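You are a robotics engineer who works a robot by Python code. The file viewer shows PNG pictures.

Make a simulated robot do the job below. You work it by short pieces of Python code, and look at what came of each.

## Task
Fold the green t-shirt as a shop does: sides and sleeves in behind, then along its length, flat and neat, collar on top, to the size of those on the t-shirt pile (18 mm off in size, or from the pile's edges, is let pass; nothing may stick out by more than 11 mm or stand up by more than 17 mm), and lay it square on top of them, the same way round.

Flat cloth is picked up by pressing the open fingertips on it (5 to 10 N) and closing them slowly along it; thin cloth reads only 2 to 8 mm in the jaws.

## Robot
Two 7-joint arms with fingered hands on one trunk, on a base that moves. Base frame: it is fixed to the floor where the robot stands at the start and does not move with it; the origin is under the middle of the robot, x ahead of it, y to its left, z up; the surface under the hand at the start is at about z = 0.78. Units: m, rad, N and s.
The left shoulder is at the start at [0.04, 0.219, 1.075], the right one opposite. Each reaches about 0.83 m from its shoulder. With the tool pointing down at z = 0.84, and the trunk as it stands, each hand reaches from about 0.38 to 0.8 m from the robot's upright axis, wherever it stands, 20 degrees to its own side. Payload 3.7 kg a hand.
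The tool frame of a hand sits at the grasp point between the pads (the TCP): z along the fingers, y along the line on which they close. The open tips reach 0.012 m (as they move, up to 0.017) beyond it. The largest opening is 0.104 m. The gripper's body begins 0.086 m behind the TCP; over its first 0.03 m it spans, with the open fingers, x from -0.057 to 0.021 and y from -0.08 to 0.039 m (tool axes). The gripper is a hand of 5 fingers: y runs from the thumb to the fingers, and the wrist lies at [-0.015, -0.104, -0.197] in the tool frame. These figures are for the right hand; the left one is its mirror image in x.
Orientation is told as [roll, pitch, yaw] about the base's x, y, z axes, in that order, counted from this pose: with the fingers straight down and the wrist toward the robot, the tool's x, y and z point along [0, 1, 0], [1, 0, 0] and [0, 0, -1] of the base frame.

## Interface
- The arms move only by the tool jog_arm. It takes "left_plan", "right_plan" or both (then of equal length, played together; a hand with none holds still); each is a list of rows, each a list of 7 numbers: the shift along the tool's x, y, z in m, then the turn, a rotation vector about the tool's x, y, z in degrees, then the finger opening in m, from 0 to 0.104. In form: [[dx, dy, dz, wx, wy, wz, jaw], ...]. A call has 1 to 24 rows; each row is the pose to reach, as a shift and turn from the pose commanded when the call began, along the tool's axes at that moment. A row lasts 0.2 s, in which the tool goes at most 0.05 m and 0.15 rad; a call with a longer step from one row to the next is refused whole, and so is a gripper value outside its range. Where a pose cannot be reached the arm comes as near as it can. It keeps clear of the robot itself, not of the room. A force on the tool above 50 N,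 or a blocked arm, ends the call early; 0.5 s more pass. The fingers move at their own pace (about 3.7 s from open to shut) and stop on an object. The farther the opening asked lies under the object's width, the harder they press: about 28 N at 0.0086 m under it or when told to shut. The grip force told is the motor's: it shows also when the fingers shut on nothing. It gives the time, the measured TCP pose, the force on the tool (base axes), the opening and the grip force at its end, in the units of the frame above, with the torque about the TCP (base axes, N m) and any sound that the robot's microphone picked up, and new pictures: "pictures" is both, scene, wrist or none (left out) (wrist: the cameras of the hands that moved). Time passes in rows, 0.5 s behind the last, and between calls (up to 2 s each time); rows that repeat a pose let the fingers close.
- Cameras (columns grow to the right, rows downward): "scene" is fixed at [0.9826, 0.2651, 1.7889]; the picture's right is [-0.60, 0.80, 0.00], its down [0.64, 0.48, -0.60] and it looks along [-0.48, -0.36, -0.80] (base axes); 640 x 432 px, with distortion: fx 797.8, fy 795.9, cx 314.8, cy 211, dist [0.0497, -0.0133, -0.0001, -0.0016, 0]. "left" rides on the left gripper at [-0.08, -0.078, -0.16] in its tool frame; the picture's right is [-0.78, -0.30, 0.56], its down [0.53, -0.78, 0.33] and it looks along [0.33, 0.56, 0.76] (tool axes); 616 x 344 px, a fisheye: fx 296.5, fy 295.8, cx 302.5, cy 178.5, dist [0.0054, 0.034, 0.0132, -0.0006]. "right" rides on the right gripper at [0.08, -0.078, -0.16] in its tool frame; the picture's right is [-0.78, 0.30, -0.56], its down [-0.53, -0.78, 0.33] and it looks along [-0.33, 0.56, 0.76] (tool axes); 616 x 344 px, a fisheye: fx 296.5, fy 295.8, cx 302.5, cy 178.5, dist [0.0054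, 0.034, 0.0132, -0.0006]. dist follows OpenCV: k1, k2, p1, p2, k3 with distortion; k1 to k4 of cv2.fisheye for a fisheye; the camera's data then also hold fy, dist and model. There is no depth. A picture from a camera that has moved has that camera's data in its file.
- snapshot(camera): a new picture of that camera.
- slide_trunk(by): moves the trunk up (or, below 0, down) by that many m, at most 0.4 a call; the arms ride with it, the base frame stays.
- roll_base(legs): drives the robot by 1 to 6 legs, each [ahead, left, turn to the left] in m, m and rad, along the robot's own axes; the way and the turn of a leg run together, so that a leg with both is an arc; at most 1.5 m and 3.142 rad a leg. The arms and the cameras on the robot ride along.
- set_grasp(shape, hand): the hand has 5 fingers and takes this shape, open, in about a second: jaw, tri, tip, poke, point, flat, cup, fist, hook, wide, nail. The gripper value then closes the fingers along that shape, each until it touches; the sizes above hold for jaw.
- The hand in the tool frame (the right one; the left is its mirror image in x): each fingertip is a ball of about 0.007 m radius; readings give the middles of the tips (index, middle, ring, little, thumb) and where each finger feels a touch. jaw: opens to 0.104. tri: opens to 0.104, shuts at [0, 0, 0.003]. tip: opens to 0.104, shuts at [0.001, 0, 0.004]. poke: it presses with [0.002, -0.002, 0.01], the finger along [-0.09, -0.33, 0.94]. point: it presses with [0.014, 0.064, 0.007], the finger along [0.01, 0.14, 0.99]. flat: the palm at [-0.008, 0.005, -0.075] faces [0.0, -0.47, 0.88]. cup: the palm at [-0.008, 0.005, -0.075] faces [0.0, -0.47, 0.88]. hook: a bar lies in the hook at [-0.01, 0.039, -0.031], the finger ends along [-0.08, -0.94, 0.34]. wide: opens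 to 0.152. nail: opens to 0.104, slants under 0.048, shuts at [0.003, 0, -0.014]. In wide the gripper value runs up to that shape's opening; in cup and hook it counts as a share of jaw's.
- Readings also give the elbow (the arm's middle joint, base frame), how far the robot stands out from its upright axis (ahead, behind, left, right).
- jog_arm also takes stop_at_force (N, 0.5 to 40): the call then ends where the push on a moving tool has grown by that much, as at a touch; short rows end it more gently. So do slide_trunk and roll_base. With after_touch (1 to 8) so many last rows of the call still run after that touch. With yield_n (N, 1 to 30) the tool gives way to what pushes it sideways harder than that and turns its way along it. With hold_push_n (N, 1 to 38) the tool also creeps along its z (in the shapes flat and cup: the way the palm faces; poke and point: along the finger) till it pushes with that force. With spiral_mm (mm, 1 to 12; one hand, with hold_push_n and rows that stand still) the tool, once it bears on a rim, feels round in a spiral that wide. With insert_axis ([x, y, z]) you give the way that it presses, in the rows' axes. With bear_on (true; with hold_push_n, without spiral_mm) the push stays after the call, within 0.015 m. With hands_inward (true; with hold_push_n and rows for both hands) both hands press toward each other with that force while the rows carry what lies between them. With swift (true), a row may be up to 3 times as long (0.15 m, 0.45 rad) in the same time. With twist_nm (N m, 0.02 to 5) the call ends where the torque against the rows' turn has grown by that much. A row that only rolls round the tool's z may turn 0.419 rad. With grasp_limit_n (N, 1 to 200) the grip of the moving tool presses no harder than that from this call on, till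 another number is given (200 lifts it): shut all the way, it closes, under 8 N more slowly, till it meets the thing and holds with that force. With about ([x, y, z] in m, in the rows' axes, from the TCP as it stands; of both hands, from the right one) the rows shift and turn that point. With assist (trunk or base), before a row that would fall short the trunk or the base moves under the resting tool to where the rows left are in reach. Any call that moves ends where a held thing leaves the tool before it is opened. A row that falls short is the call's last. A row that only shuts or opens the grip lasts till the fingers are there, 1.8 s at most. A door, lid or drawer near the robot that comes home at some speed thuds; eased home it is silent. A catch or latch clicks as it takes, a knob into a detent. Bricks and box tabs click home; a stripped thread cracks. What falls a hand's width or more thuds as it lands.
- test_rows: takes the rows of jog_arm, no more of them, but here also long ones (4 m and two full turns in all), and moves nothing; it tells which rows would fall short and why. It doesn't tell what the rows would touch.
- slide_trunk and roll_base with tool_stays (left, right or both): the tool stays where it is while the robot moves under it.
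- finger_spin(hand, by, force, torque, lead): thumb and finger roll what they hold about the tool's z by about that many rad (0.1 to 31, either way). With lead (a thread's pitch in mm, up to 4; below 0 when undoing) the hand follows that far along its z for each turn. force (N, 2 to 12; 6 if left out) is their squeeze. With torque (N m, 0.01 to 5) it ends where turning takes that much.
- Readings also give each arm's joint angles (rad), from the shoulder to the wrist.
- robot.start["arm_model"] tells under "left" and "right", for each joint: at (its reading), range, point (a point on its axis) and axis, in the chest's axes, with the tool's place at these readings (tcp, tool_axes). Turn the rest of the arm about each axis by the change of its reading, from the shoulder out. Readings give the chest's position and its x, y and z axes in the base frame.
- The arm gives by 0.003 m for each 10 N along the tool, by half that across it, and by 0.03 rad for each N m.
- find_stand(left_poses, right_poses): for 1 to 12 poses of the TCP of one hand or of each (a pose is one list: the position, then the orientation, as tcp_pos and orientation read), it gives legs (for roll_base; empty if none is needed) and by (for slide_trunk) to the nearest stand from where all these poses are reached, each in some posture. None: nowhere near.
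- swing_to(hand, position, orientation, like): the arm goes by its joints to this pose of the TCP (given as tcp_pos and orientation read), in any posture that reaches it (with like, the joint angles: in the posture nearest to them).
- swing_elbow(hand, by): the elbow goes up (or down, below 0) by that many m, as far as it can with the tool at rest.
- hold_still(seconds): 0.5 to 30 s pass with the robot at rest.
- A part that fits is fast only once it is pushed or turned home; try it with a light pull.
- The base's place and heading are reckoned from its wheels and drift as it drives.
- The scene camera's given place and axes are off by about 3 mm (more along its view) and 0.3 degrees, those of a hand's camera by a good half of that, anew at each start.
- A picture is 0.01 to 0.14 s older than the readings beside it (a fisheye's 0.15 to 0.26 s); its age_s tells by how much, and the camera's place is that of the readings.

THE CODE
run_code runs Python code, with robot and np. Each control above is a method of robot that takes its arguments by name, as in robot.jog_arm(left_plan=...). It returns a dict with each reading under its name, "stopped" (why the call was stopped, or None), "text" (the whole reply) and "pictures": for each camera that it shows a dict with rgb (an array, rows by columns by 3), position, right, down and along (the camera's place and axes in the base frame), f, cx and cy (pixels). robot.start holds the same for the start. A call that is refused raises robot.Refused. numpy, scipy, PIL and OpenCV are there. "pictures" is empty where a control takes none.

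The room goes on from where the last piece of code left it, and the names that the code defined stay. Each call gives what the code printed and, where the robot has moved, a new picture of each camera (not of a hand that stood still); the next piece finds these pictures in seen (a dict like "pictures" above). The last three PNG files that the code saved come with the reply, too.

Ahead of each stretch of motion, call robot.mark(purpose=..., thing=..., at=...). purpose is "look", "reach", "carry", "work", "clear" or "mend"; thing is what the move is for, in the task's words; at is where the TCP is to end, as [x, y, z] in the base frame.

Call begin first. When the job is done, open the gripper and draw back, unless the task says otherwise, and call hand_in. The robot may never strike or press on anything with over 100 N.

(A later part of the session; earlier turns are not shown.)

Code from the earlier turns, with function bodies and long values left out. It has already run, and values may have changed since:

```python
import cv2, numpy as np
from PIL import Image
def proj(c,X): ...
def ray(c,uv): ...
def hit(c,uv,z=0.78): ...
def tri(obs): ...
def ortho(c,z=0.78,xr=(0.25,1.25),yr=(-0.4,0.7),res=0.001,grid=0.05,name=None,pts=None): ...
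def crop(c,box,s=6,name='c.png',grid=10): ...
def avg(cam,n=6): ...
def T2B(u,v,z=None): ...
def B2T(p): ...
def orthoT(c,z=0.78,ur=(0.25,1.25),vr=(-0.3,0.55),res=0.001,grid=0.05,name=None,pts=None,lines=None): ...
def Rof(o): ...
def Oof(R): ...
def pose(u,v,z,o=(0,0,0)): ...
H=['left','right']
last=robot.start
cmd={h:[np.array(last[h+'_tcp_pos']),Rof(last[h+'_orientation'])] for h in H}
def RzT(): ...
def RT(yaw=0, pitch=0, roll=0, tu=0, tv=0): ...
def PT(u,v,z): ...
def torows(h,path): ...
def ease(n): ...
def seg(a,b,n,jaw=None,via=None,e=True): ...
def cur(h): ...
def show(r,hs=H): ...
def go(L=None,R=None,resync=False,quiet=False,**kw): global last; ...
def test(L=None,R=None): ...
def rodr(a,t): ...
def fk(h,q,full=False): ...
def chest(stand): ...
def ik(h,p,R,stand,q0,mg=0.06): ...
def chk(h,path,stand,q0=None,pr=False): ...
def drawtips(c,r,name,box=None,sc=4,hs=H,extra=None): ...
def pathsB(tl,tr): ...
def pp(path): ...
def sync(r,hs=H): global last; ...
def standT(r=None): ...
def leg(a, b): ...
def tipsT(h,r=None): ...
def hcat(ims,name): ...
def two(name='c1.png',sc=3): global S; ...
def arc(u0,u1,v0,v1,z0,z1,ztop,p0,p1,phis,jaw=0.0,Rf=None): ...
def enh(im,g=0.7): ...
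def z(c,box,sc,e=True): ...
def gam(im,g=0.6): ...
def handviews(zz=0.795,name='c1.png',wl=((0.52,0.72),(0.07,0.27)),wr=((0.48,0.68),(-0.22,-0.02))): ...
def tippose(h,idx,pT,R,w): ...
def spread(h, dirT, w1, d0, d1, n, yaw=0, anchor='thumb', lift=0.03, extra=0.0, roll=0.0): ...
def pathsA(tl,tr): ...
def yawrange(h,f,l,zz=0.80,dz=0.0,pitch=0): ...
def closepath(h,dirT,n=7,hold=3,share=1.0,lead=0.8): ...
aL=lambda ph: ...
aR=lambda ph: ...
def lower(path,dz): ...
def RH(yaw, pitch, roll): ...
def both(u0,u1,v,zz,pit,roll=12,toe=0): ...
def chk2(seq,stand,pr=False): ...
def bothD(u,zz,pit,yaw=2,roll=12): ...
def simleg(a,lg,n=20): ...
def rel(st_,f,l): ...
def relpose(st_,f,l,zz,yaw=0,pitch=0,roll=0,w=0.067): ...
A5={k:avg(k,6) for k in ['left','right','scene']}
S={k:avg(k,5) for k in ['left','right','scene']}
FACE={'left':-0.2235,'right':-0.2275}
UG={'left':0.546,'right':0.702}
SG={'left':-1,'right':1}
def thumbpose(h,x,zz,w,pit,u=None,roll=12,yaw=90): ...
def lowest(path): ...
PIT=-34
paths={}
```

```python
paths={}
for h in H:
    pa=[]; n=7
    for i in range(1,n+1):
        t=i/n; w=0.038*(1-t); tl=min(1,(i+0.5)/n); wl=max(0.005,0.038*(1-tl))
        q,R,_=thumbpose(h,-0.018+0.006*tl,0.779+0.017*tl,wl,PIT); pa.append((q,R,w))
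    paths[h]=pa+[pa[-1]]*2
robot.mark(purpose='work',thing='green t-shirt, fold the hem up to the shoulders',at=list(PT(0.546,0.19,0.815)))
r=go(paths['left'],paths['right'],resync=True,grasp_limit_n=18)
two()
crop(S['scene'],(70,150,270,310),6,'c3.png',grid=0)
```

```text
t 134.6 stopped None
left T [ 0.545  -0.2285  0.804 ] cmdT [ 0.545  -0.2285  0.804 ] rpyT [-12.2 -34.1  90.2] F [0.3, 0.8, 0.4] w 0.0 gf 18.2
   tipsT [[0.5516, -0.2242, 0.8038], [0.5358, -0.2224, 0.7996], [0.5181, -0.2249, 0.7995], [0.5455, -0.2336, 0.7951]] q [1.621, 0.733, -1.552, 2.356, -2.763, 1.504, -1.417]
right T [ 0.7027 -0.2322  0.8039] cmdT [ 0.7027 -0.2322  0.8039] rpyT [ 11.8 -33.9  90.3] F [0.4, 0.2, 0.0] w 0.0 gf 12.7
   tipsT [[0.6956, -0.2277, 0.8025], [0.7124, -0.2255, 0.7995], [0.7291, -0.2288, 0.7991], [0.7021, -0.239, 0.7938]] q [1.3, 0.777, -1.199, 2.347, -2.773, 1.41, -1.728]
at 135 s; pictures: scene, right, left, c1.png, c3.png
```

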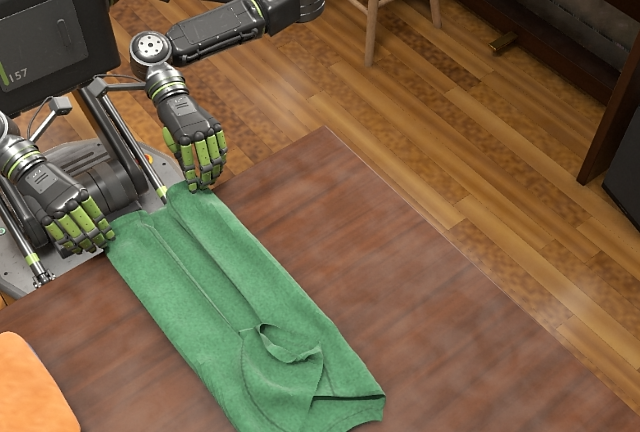

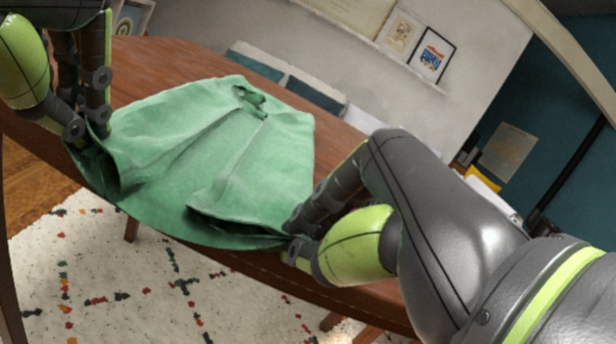

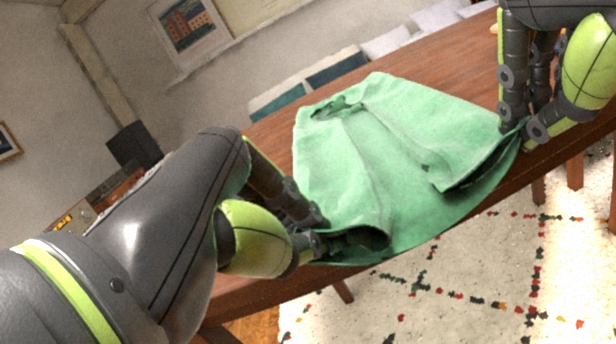

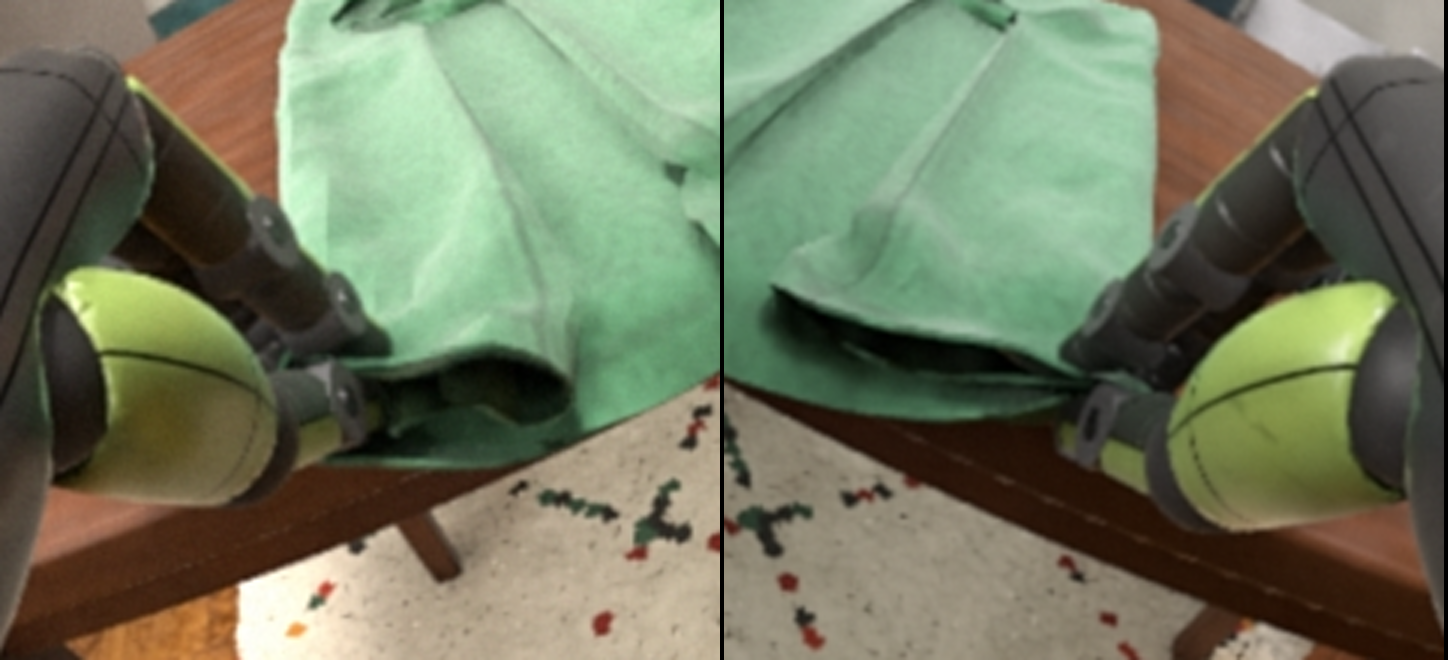

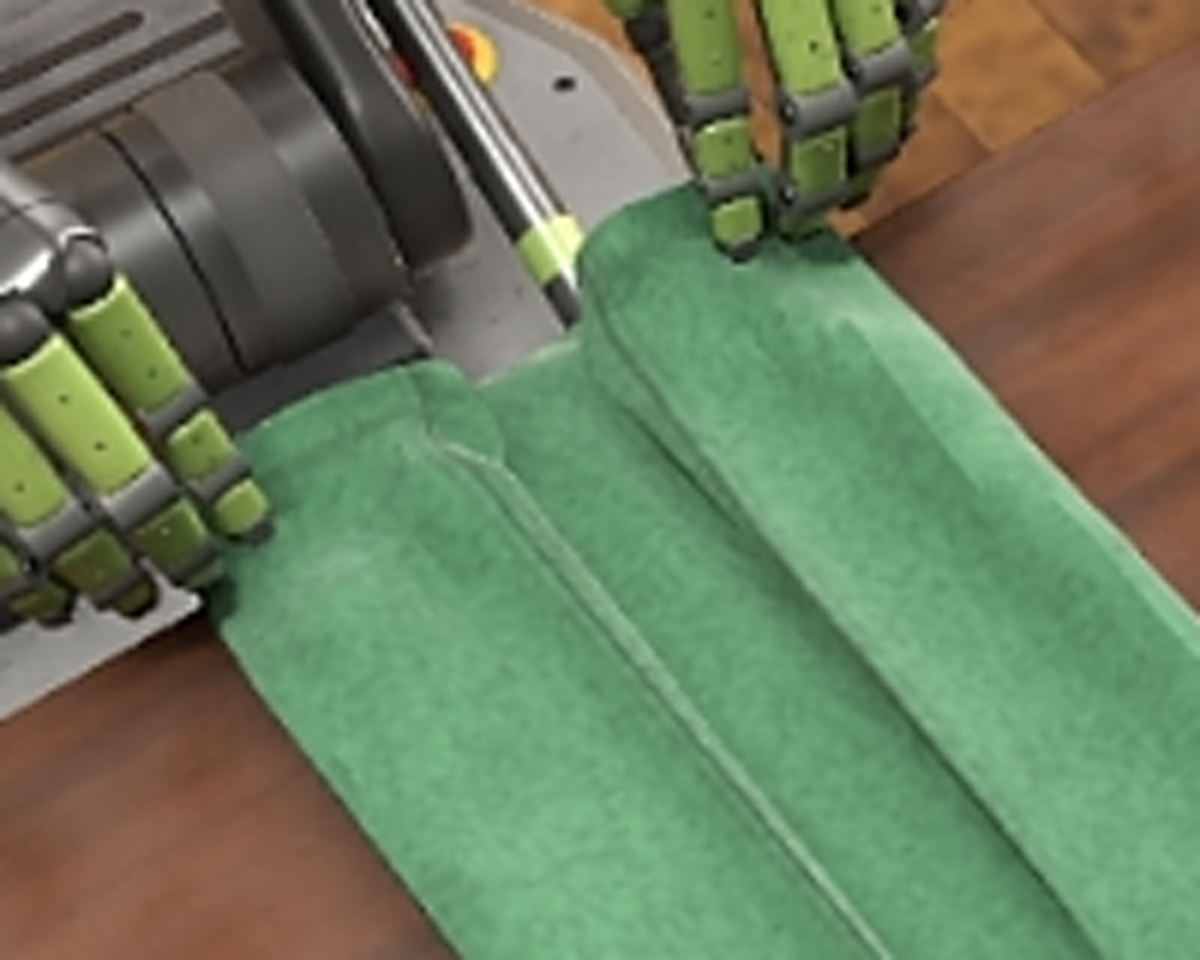

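```python
OFF={'left':np.array([0.006,0.002,0]),'right':np.array([0.006,-0.002,0])}
def Rg(h,pit,yaw=90,roll=12): return RT(yaw=yaw,pitch=pit,roll=SG[h]*roll)
paths={}
for h in H:
    p=B2T(cmd[h][0]); pa=[]
    for t in ease(12):
        v=p[1]+(-0.025+OFF[h][1]-p[1])*t; zz=p[2]+(1.0-p[2])*t+0.018*np.sin(np.pi*t)
        pa.append((PT(p[0],v,zz),Rg(h,-34+22*t),0.0))
    paths[h]=pa
test(paths['left'],paths['right'])
print('leg foot',B2T(hit(A5['right'],(0,0),0)[0])*0+B2T(hit(S['right'],(331,335),0)[0]))
r=go(paths['left'],paths['right'],resync=True)
print(B2T(np.array(r['left_elbow'])),B2T(np.array(r['right_elbow'])))
s2=[both(0.545,0.703,-0.025,1.0,-12),both(0.545,0.703,0.1,0.93,5),both(0.545,0.703,0.208,0.815,25),both(0.545,0.703,0.25,0.84,15)]
for dz in (-0.02,-0.06):
    for vb in (-0.38,-0.41): print(dz,vb,chk2(s2,(0.624,vb,90,dz)))
```

```text
every row is in reach
left fingertips at the last pose, as now bent (base frame): [[0.528, -0.162, 0.998], [0.512, -0.158, 0.993], [0.496, -0.155, 0.994], [0.478, -0.151, 1.004], [0.519, -0.169, 0.994]]
right fingertips at the last pose, as now bent (base frame): [[0.667, -0.202, 0.998], [0.683, -0.205, 0.995], [0.698, -0.212, 0.995], [0.715, -0.217, 1.004], [0.671, -0.215, 0.994]]
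leg foot [1.27004441 0.40461321 0.        ]
t 138.2 stopped None
left T [ 0.5455 -0.0226  0.9999] cmdT [ 0.5455 -0.0226  0.9999] rpyT [-12.2 -11.9  89.9] F [0.7, 0.3, 0.3] w 0.0 gf 17.8
   tipsT [[0.553, -0.02, 0.998], [0.5354, -0.0204, 0.9931], [0.5186, -0.0209, 0.9944], [0.5458, -0.029, 0.9937]] q [1.995, 0.176, -1.306, 0.688, -1.869, 1.281, -2.512]
right T [ 0.7023 -0.0266  1.0002] cmdT [ 0.7023 -0.0266  1.0002] rpyT [ 12.2 -11.8  90.2] F [0.0, -0.1, 0.0] w 0.0 gf 18.3
   tipsT [[0.6962, -0.0238, 0.9979], [0.7137, -0.0228, 0.9949], [0.7286, -0.0253, 0.9943], [0.7032, -0.0348, 0.9941]] q [1.937, 0.091, -1.044, 0.565, -2.021, 1.311, -2.69]
[ 0.35749024 -0.38295395  1.0161    ] [ 0.84433435 -0.40035547  1.005     ]
-0.02 -0.38 ([8, 0, 0, 0], [7, 0, 0, 0])
-0.02 -0.41 ([0, 0, 0, 0], [0, 0, 0, 0])
-0.06 -0.38 ([0, 0, 0, 0], [0, 0, 0, 0])
-0.06 -0.41 ([0, 0, 0, 0], [0, 0, 0, 0])
at 138 s; pictures: scene, right, left
```

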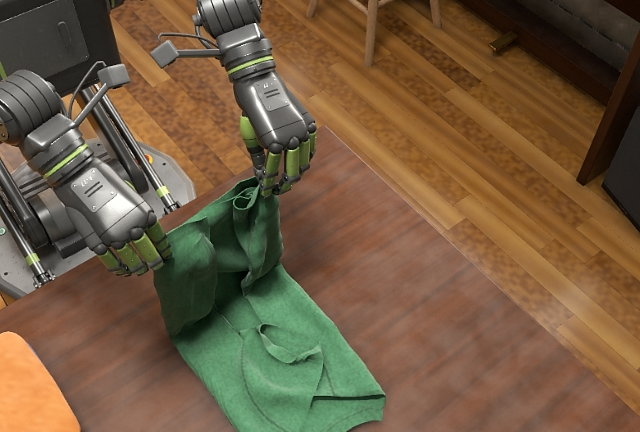

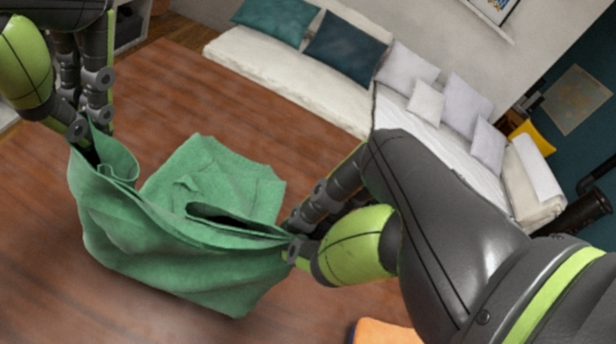

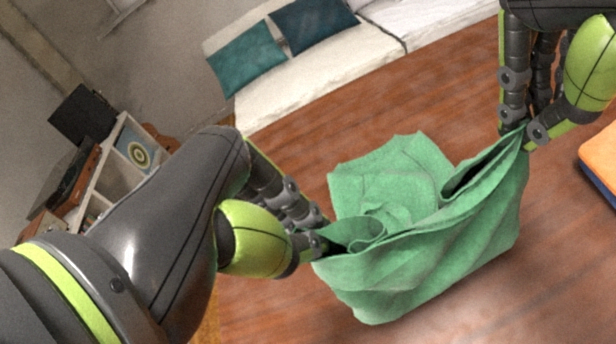

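```python
keep={h:cur(h) for h in H}
r=robot.slide_trunk(by=0.15,tool_stays='both'); sync(r); print(r['stopped'],standT())
if not r['stopped']:
    r=robot.roll_base(legs=[leg(standT(),(0.622,-0.41,90))],tool_stays='both'); sync(r); print(r['stopped'],standT())
show(r); print(B2T(np.array(r['left_elbow'])),B2T(np.array(r['right_elbow'])))
S={k:avg(k,4) for k in ['left','right','scene']}
ims=[enh(orthoT(c,z=0.786,ur=(0.46,0.78),vr=(-0.12,0.30),res=0.0006,grid=0.02)) for c in (S['left'],S['right'])]
hcat(ims,'c1.png')
orthoT(S['scene'],z=0.786,ur=(0.46,0.78),vr=(-0.12,0.30),res=0.0006,grid=0.02,name='c2.png')
```

```text
None (np.float64(0.5977493499371956), np.float64(-0.7208363854923389), np.float64(87.09268218648373), np.float64(-0.046599999999999975))
None (np.float64(0.6175974853560207), np.float64(-0.412360614125452), np.float64(89.61369648505935), np.float64(-0.04499999999999993))
t 148.5 stopped None
left T [ 0.5452 -0.0292  1.0019] cmdT [ 0.5452 -0.0292  1.0019] rpyT [-12.  -12.2  89.9] F [0.4, 0.4, 0.1] w 0.0 gf 18.0
   tipsT [[0.5528, -0.0265, 0.9999], [0.5352, -0.027, 0.9952], [0.5183, -0.0275, 0.9965], [0.5455, -0.0355, 0.9957]] q [1.852, 0.744, -1.314, 2.354, -1.96, 1.588, -1.494]
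right T [ 0.7032 -0.0341  1.0025] cmdT [ 0.7032 -0.0341  1.0025] rpyT [ 11.9 -12.2  89.8] F [0.2, 0.2, -0.3] w 0.0 gf 17.6
   tipsT [[0.6972, -0.0313, 1.0002], [0.7148, -0.0304, 0.9973], [0.7296, -0.033, 0.9968], [0.7041, -0.0423, 0.9963]] q [1.602, 0.684, -1.031, 2.372, -2.025, 1.792, -1.587]
[ 0.20099194 -0.13702572  1.1031    ] [ 1.02691384 -0.11894621  1.049     ]
at 149 s; pictures: scene, right, left, c1.png, c2.png
```

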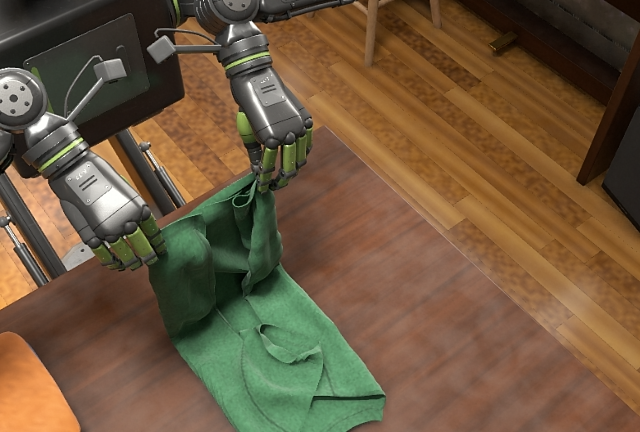

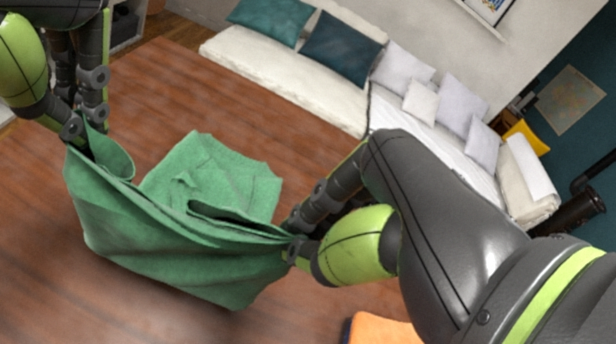

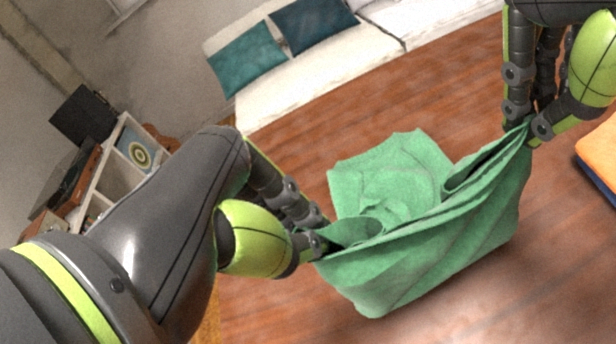

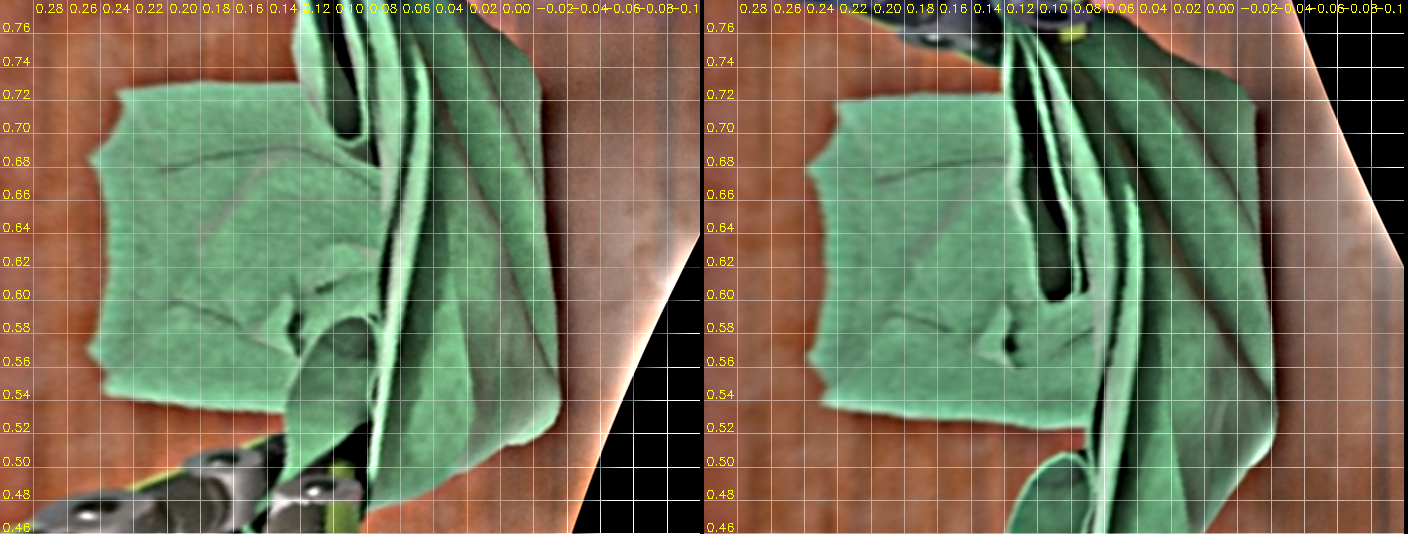

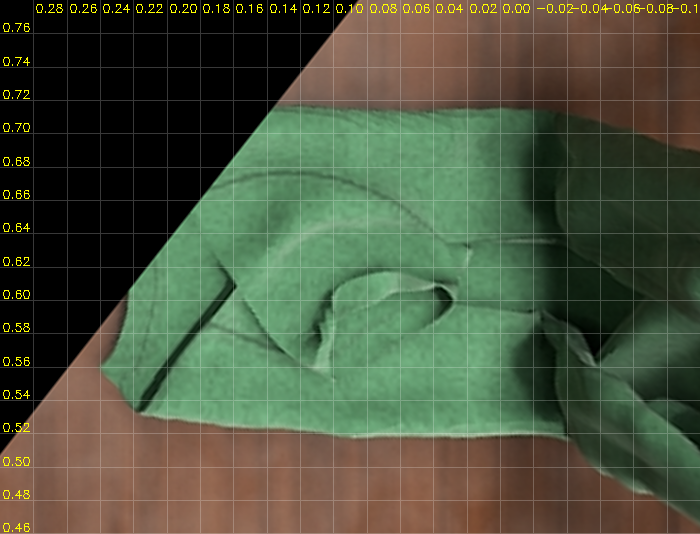

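```python
import inspect
print(FACE,UG,SG,OFF)
two('c1.png')
Image.fromarray(cv2.resize(S['scene']['rgb'],None,fx=2,fy=2,interpolation=cv2.INTER_CUBIC)).save('c2.png')
hcat([cv2.resize(S['left']['rgb'],None,fx=1.5,fy=1.5),cv2.resize(S['right']['rgb'],None,fx=1.5,fy=1.5)],'c3.png')
show(last)
```

```text
{'left': -0.2235, 'right': -0.2275} {'left': 0.546, 'right': 0.702} {'left': -1, 'right': 1} {'left': array([0.006, 0.002, 0.   ]), 'right': array([ 0.006, -0.002,  0.   ])}
t 148.5 stopped None
left T [ 0.5452 -0.0292  1.0019] cmdT [ 0.5452 -0.0292  1.0019] rpyT [-12.  -12.2  89.9] F [0.4, 0.4, 0.1] w 0.0 gf 18.0
   tipsT [[0.5528, -0.0265, 0.9999], [0.5352, -0.027, 0.9952], [0.5183, -0.0275, 0.9965], [0.5455, -0.0355, 0.9957]] q [1.852, 0.744, -1.314, 2.354, -1.96, 1.588, -1.494]
right T [ 0.7032 -0.0341  1.0025] cmdT [ 0.7032 -0.0341  1.0025] rpyT [ 11.9 -12.2  89.8] F [0.2, 0.2, -0.3] w 0.0 gf 17.6
   tipsT [[0.6972, -0.0313, 1.0002], [0.7148, -0.0304, 0.9973], [0.7296, -0.033, 0.9968], [0.7041, -0.0423, 0.9963]] q [1.602, 0.684, -1.031, 2.372, -2.025, 1.792, -1.587]
at 149 s; pictures: c1.png, c2.png, c3.png
```

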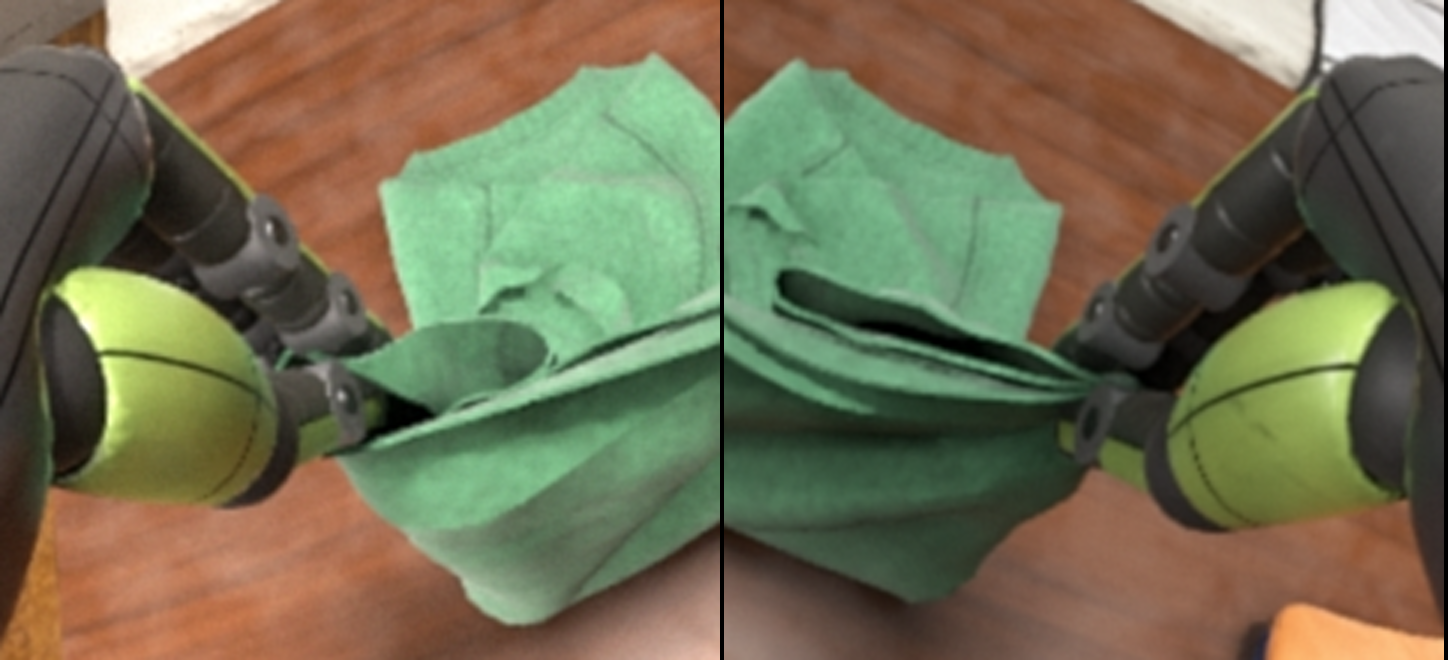

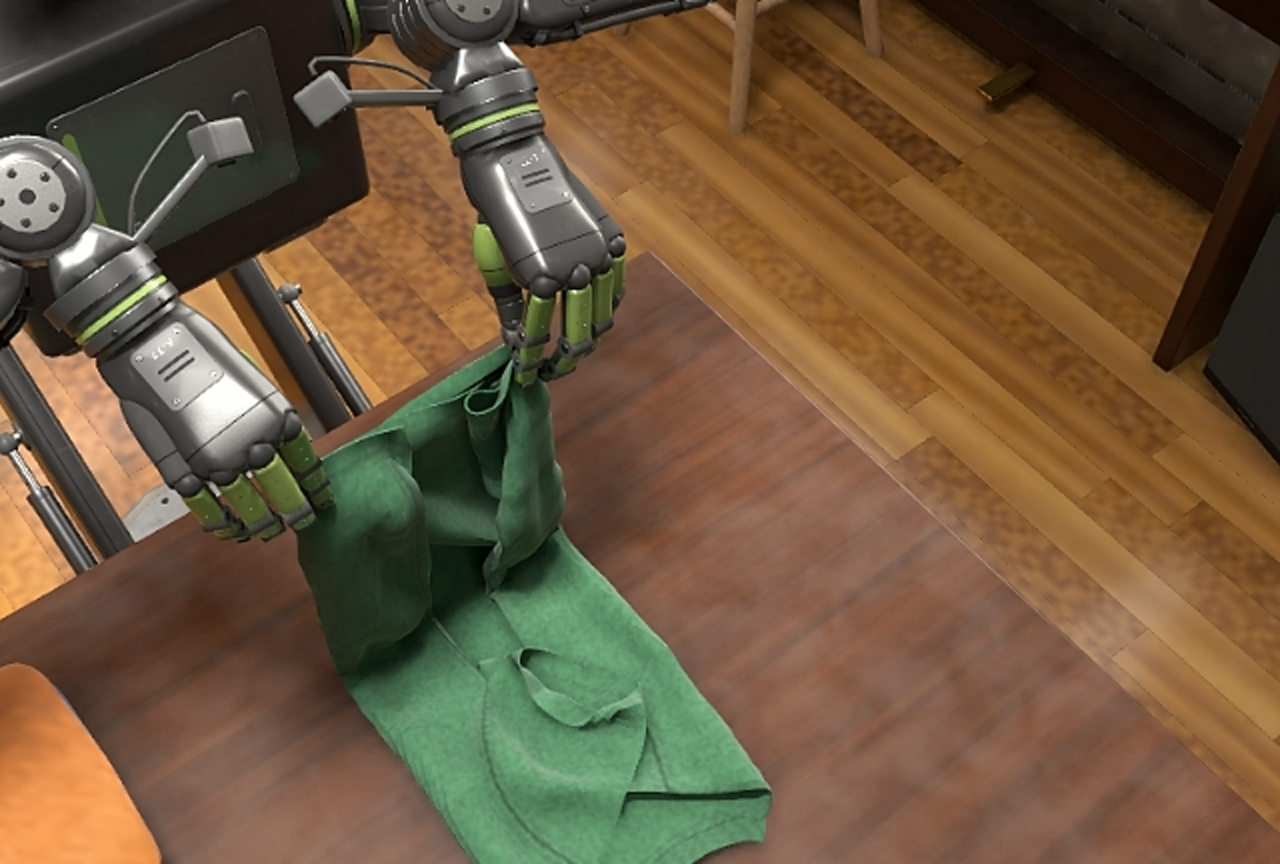

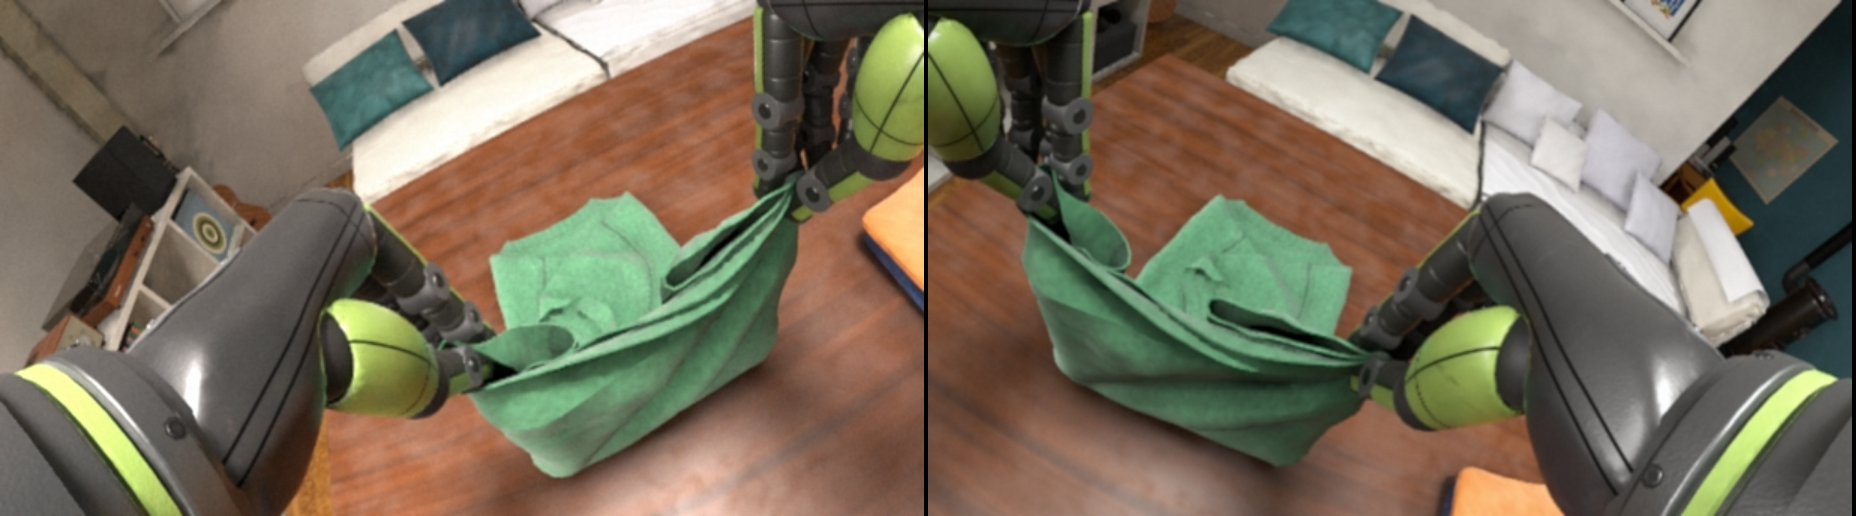

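```python
from scipy.interpolate import CubicSpline
kv=np.array([-0.0315,0.02,0.065,0.115,0.160,0.192]); kz=np.array([1.002,1.003,0.980,0.931,0.875,0.832])
sN=np.r_[0,np.cumsum(np.hypot(np.diff(kv),np.diff(kz)))]; sN/=sN[-1]
cv_,cz_=CubicSpline(sN,kv,bc_type='natural'),CubicSpline(sN,kz,bc_type='natural')
ts=ease(16)
def foldpath(h):
    p0_=B2T(cmd[h][0]); u1={'left':0.5425,'right':0.7045}[h]; dv1={'left':0.002,'right':-0.002}[h]
    out=[]
    for t in ts:
        out.append((PT(p0_[0]+(u1-p0_[0])*min(1,t*2.5),cv_(t)+(p0_[1]-kv[0])*(1-t)+dv1*t,cz_(t)),Rg(h,-12.2+(25+12.2)*t),0.0))
    return out
PL,PR=foldpath('left'),foldpath('right')
for a in PL: print(np.round(B2T(a[0]),3))
test(PL,PR)
print(standT())
```

```text
[ 0.545 -0.018  1.003]
[ 0.545 -0.004  1.005]
[0.544 0.013 1.004]
[0.544 0.031 1.001]
[0.543 0.049 0.992]
[0.543 0.068 0.98 ]
[0.542 0.085 0.965]
[0.542 0.102 0.948]
[0.542 0.117 0.931]
[0.542 0.132 0.914]
[0.542 0.145 0.897]
[0.542 0.158 0.88 ]
[0.542 0.169 0.865]
[0.542 0.179 0.852]
[0.542 0.188 0.841]
[0.542 0.194 0.832]
every row is in reach
left fingertips at the last pose, as now bent (base frame): [[0.582, 0.05, 0.826], [0.564, 0.052, 0.822], [0.548, 0.056, 0.824], [0.531, 0.065, 0.832], [0.572, 0.043, 0.828]]
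right fingertips at the last pose, as now bent (base frame): [[0.727, 0.008, 0.825], [0.742, 0.002, 0.822], [0.757, -0.004, 0.824], [0.775, -0.003, 0.831], [0.73, -0.005, 0.829]]
(np.float64(0.6175974853560207), np.float64(-0.412360614125452), np.float64(89.61369648505935), np.float64(-0.04499999999999993))
at 149 s; pictures: scene
```

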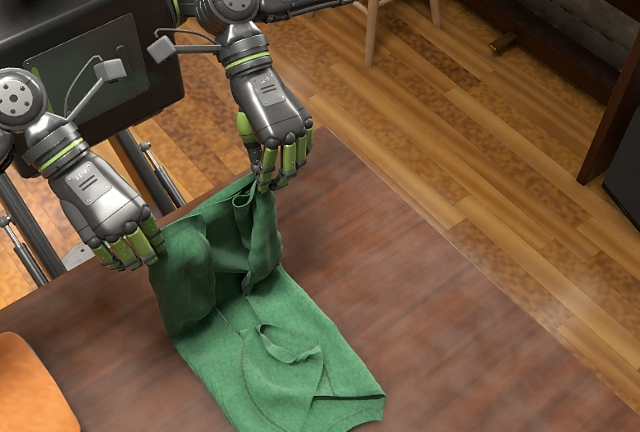

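```python
robot.mark(purpose="work",thing="green t-shirt: fold along its length, hem to shoulders",at=[float(x) for x in PL[-1][0]])
r=go(PL,PR)
two('c1.png')
Image.fromarray(cv2.resize(S['scene']['rgb'],None,fx=2,fy=2,interpolation=cv2.INTER_CUBIC)).save('c2.png')
hcat([cv2.resize(S['left']['rgb'],None,fx=1.5,fy=1.5),cv2.resize(S['right']['rgb'],None,fx=1.5,fy=1.5)],'c3.png')
```

```text
t 152.9 stopped None
left T [0.5423 0.1954 0.8308] cmdT [0.5425 0.194  0.832 ] rpyT [-12.1  24.5  90. ] F [0.3, -0.8, -0.3] w 0.0 gf 17.8
   tipsT [[0.5499, 0.1964, 0.8276], [0.5327, 0.1944, 0.8233], [0.5154, 0.1935, 0.8254], [0.542, 0.1869, 0.8312]] q [1.525, 0.246, -1.426, 0.824, -1.667, 1.368, -2.459]
right T [0.7063 0.1908 0.8316] cmdT [0.7045 0.19   0.832 ] rpyT [11.8 24.8 89.9] F [0.0, 0.0, 0.1] w 0.0 gf 17.9
   tipsT [[0.7003, 0.1917, 0.8281], [0.7178, 0.1907, 0.8252], [0.7326, 0.1883, 0.8263], [0.7072, 0.1806, 0.8316]] q [1.459, 0.248, -1.253, 0.848, -1.815, 1.45, -2.47]
at 153 s; pictures: scene, right, left, c1.png, c2.png, c3.png
```

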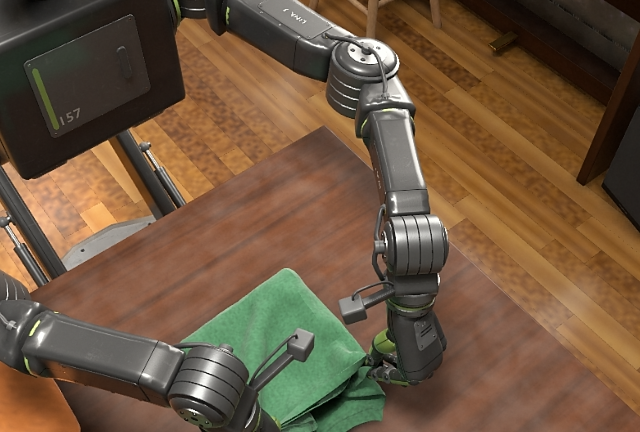

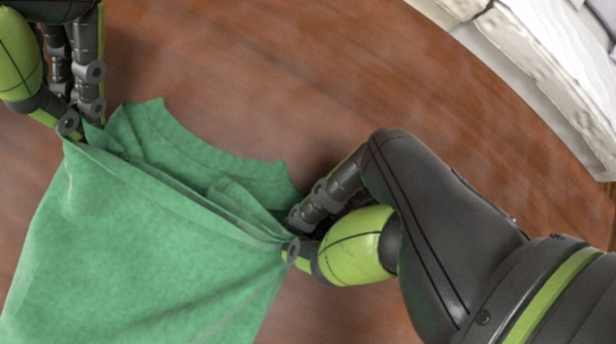

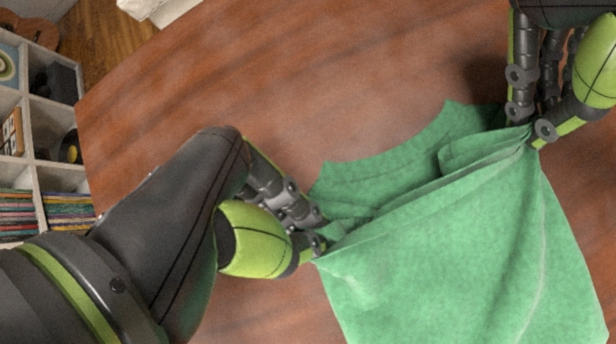

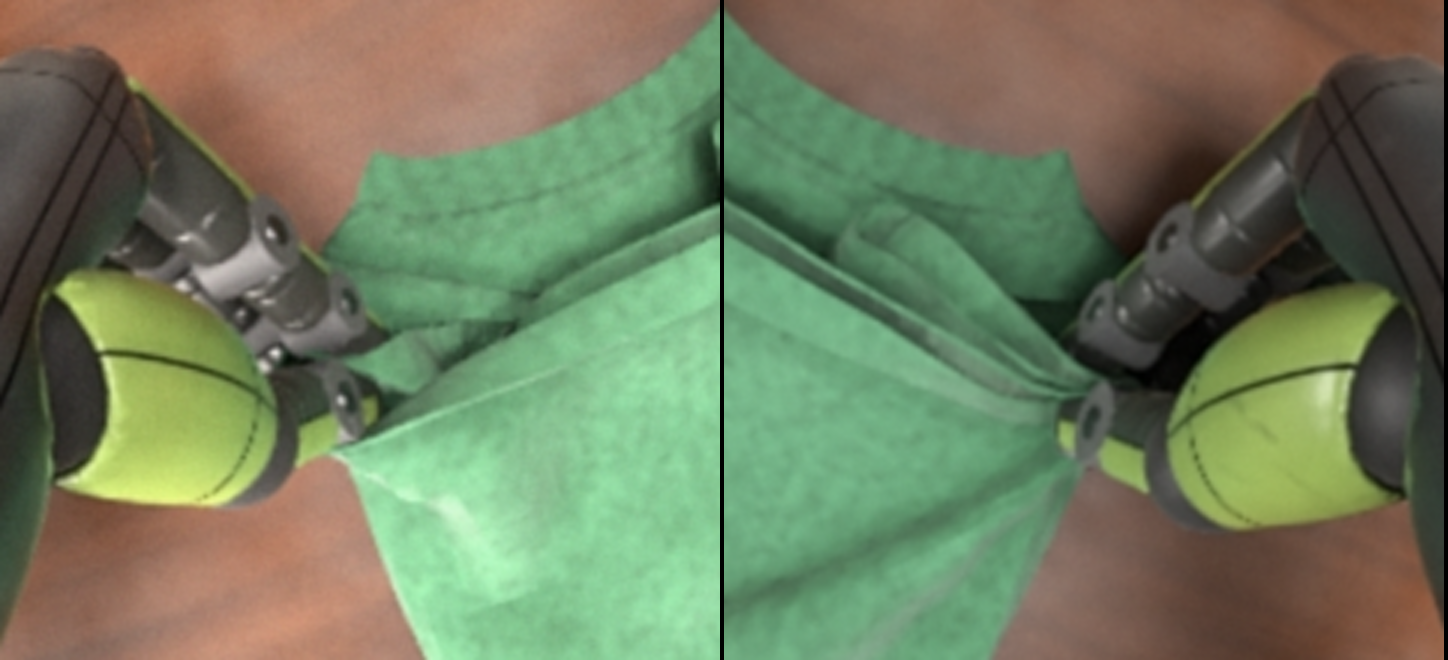

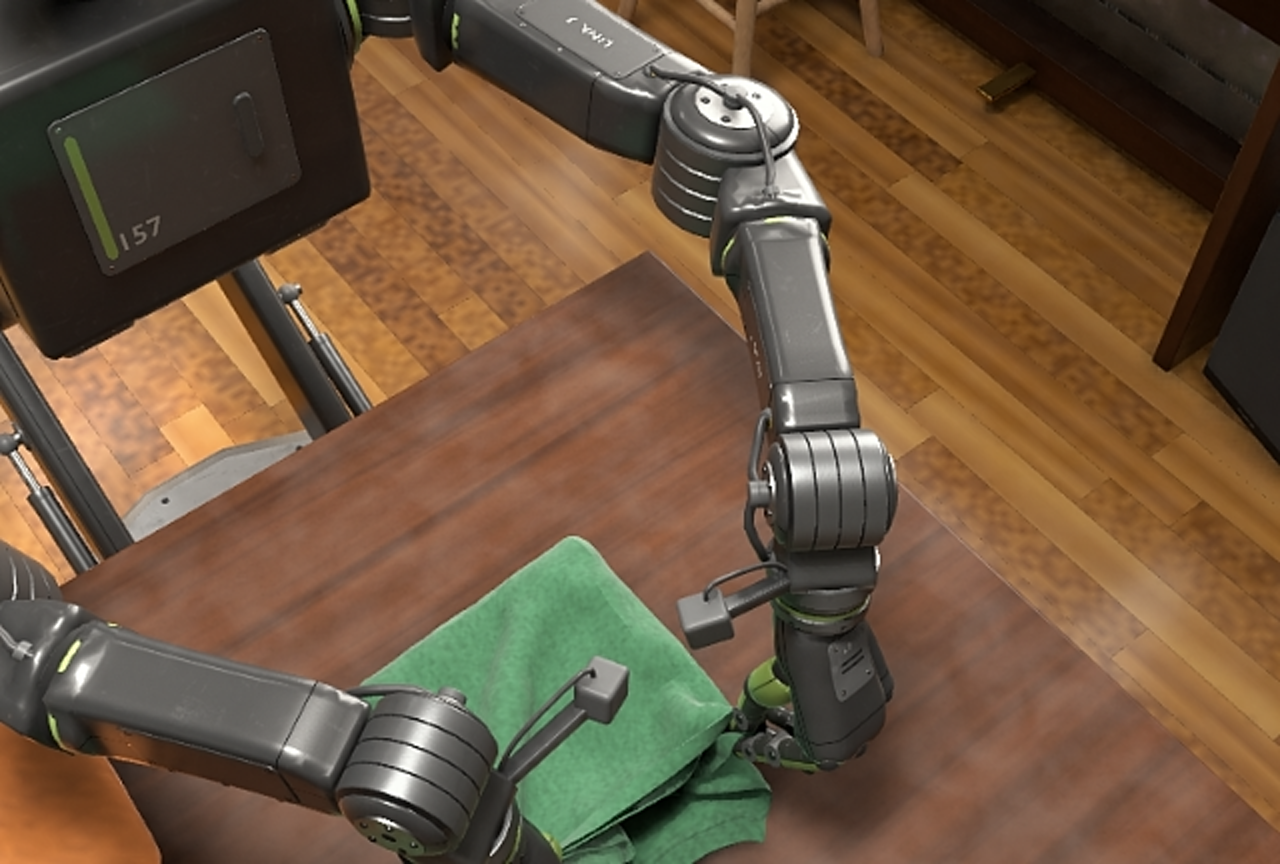

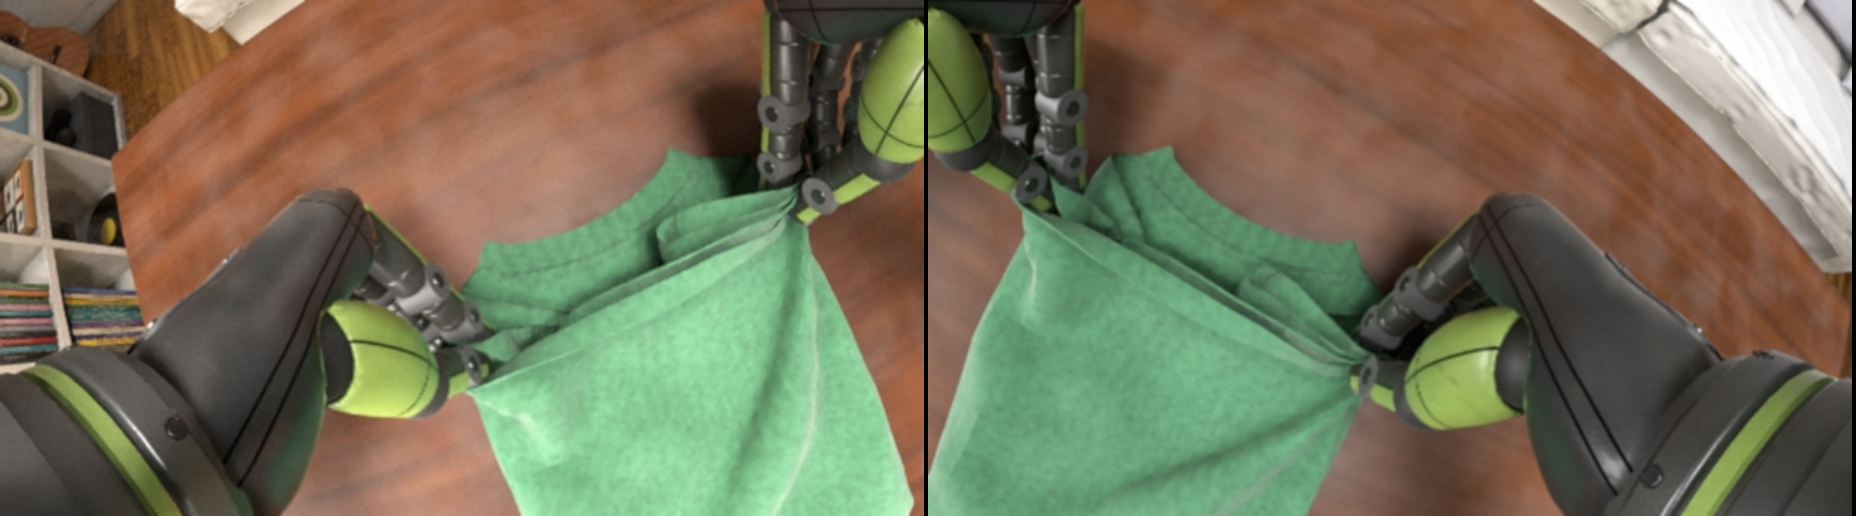

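```python
a=orthoT(S['scene'],z=0.79,ur=(0.46,0.78),vr=(-0.08,0.30),res=0.0005,grid=0.02)
b=orthoT(S['left'],z=0.786,ur=(0.46,0.78),vr=(-0.08,0.30),res=0.0005,grid=0.02)
c=orthoT(S['right'],z=0.786,ur=(0.46,0.78),vr=(-0.08,0.30),res=0.0005,grid=0.02)
hcat([enh(a)],'c1.png'); hcat([enh(b),enh(c)],'c2.png')
# triangulate hem features
L_,R_=S['left'],S['right']
def t2(l,r_):
    X,e=tri([(L_,l),(R_,r_)]); return np.round(B2T(X),4),e
print('collar tip L',t2((324.7,161),(162.5,97.5)))
print('collar tip R',t2((446,99.5),(283.5,160.5)))
print('hem corner L',t2((311.5,261),(60,136)))
crop(L_,(280,80,600,344),4,'c3.png',20)
```

```text
collar tip L (array([0.5707, 0.2389, 0.7945]), [array([0.9, 1.9]), array([ 0.9, -1.8])])
collar tip R (array([0.6814, 0.2389, 0.7913]), [array([0.8, 1.7]), array([ 0.9, -1.6])])
hem corner L (array([0.5412, 0.1775, 0.8478]), [array([1.5, 3.4]), array([ 1.8, -3.1])])
at 153 s; pictures: c1.png, c2.png, c3.png
```

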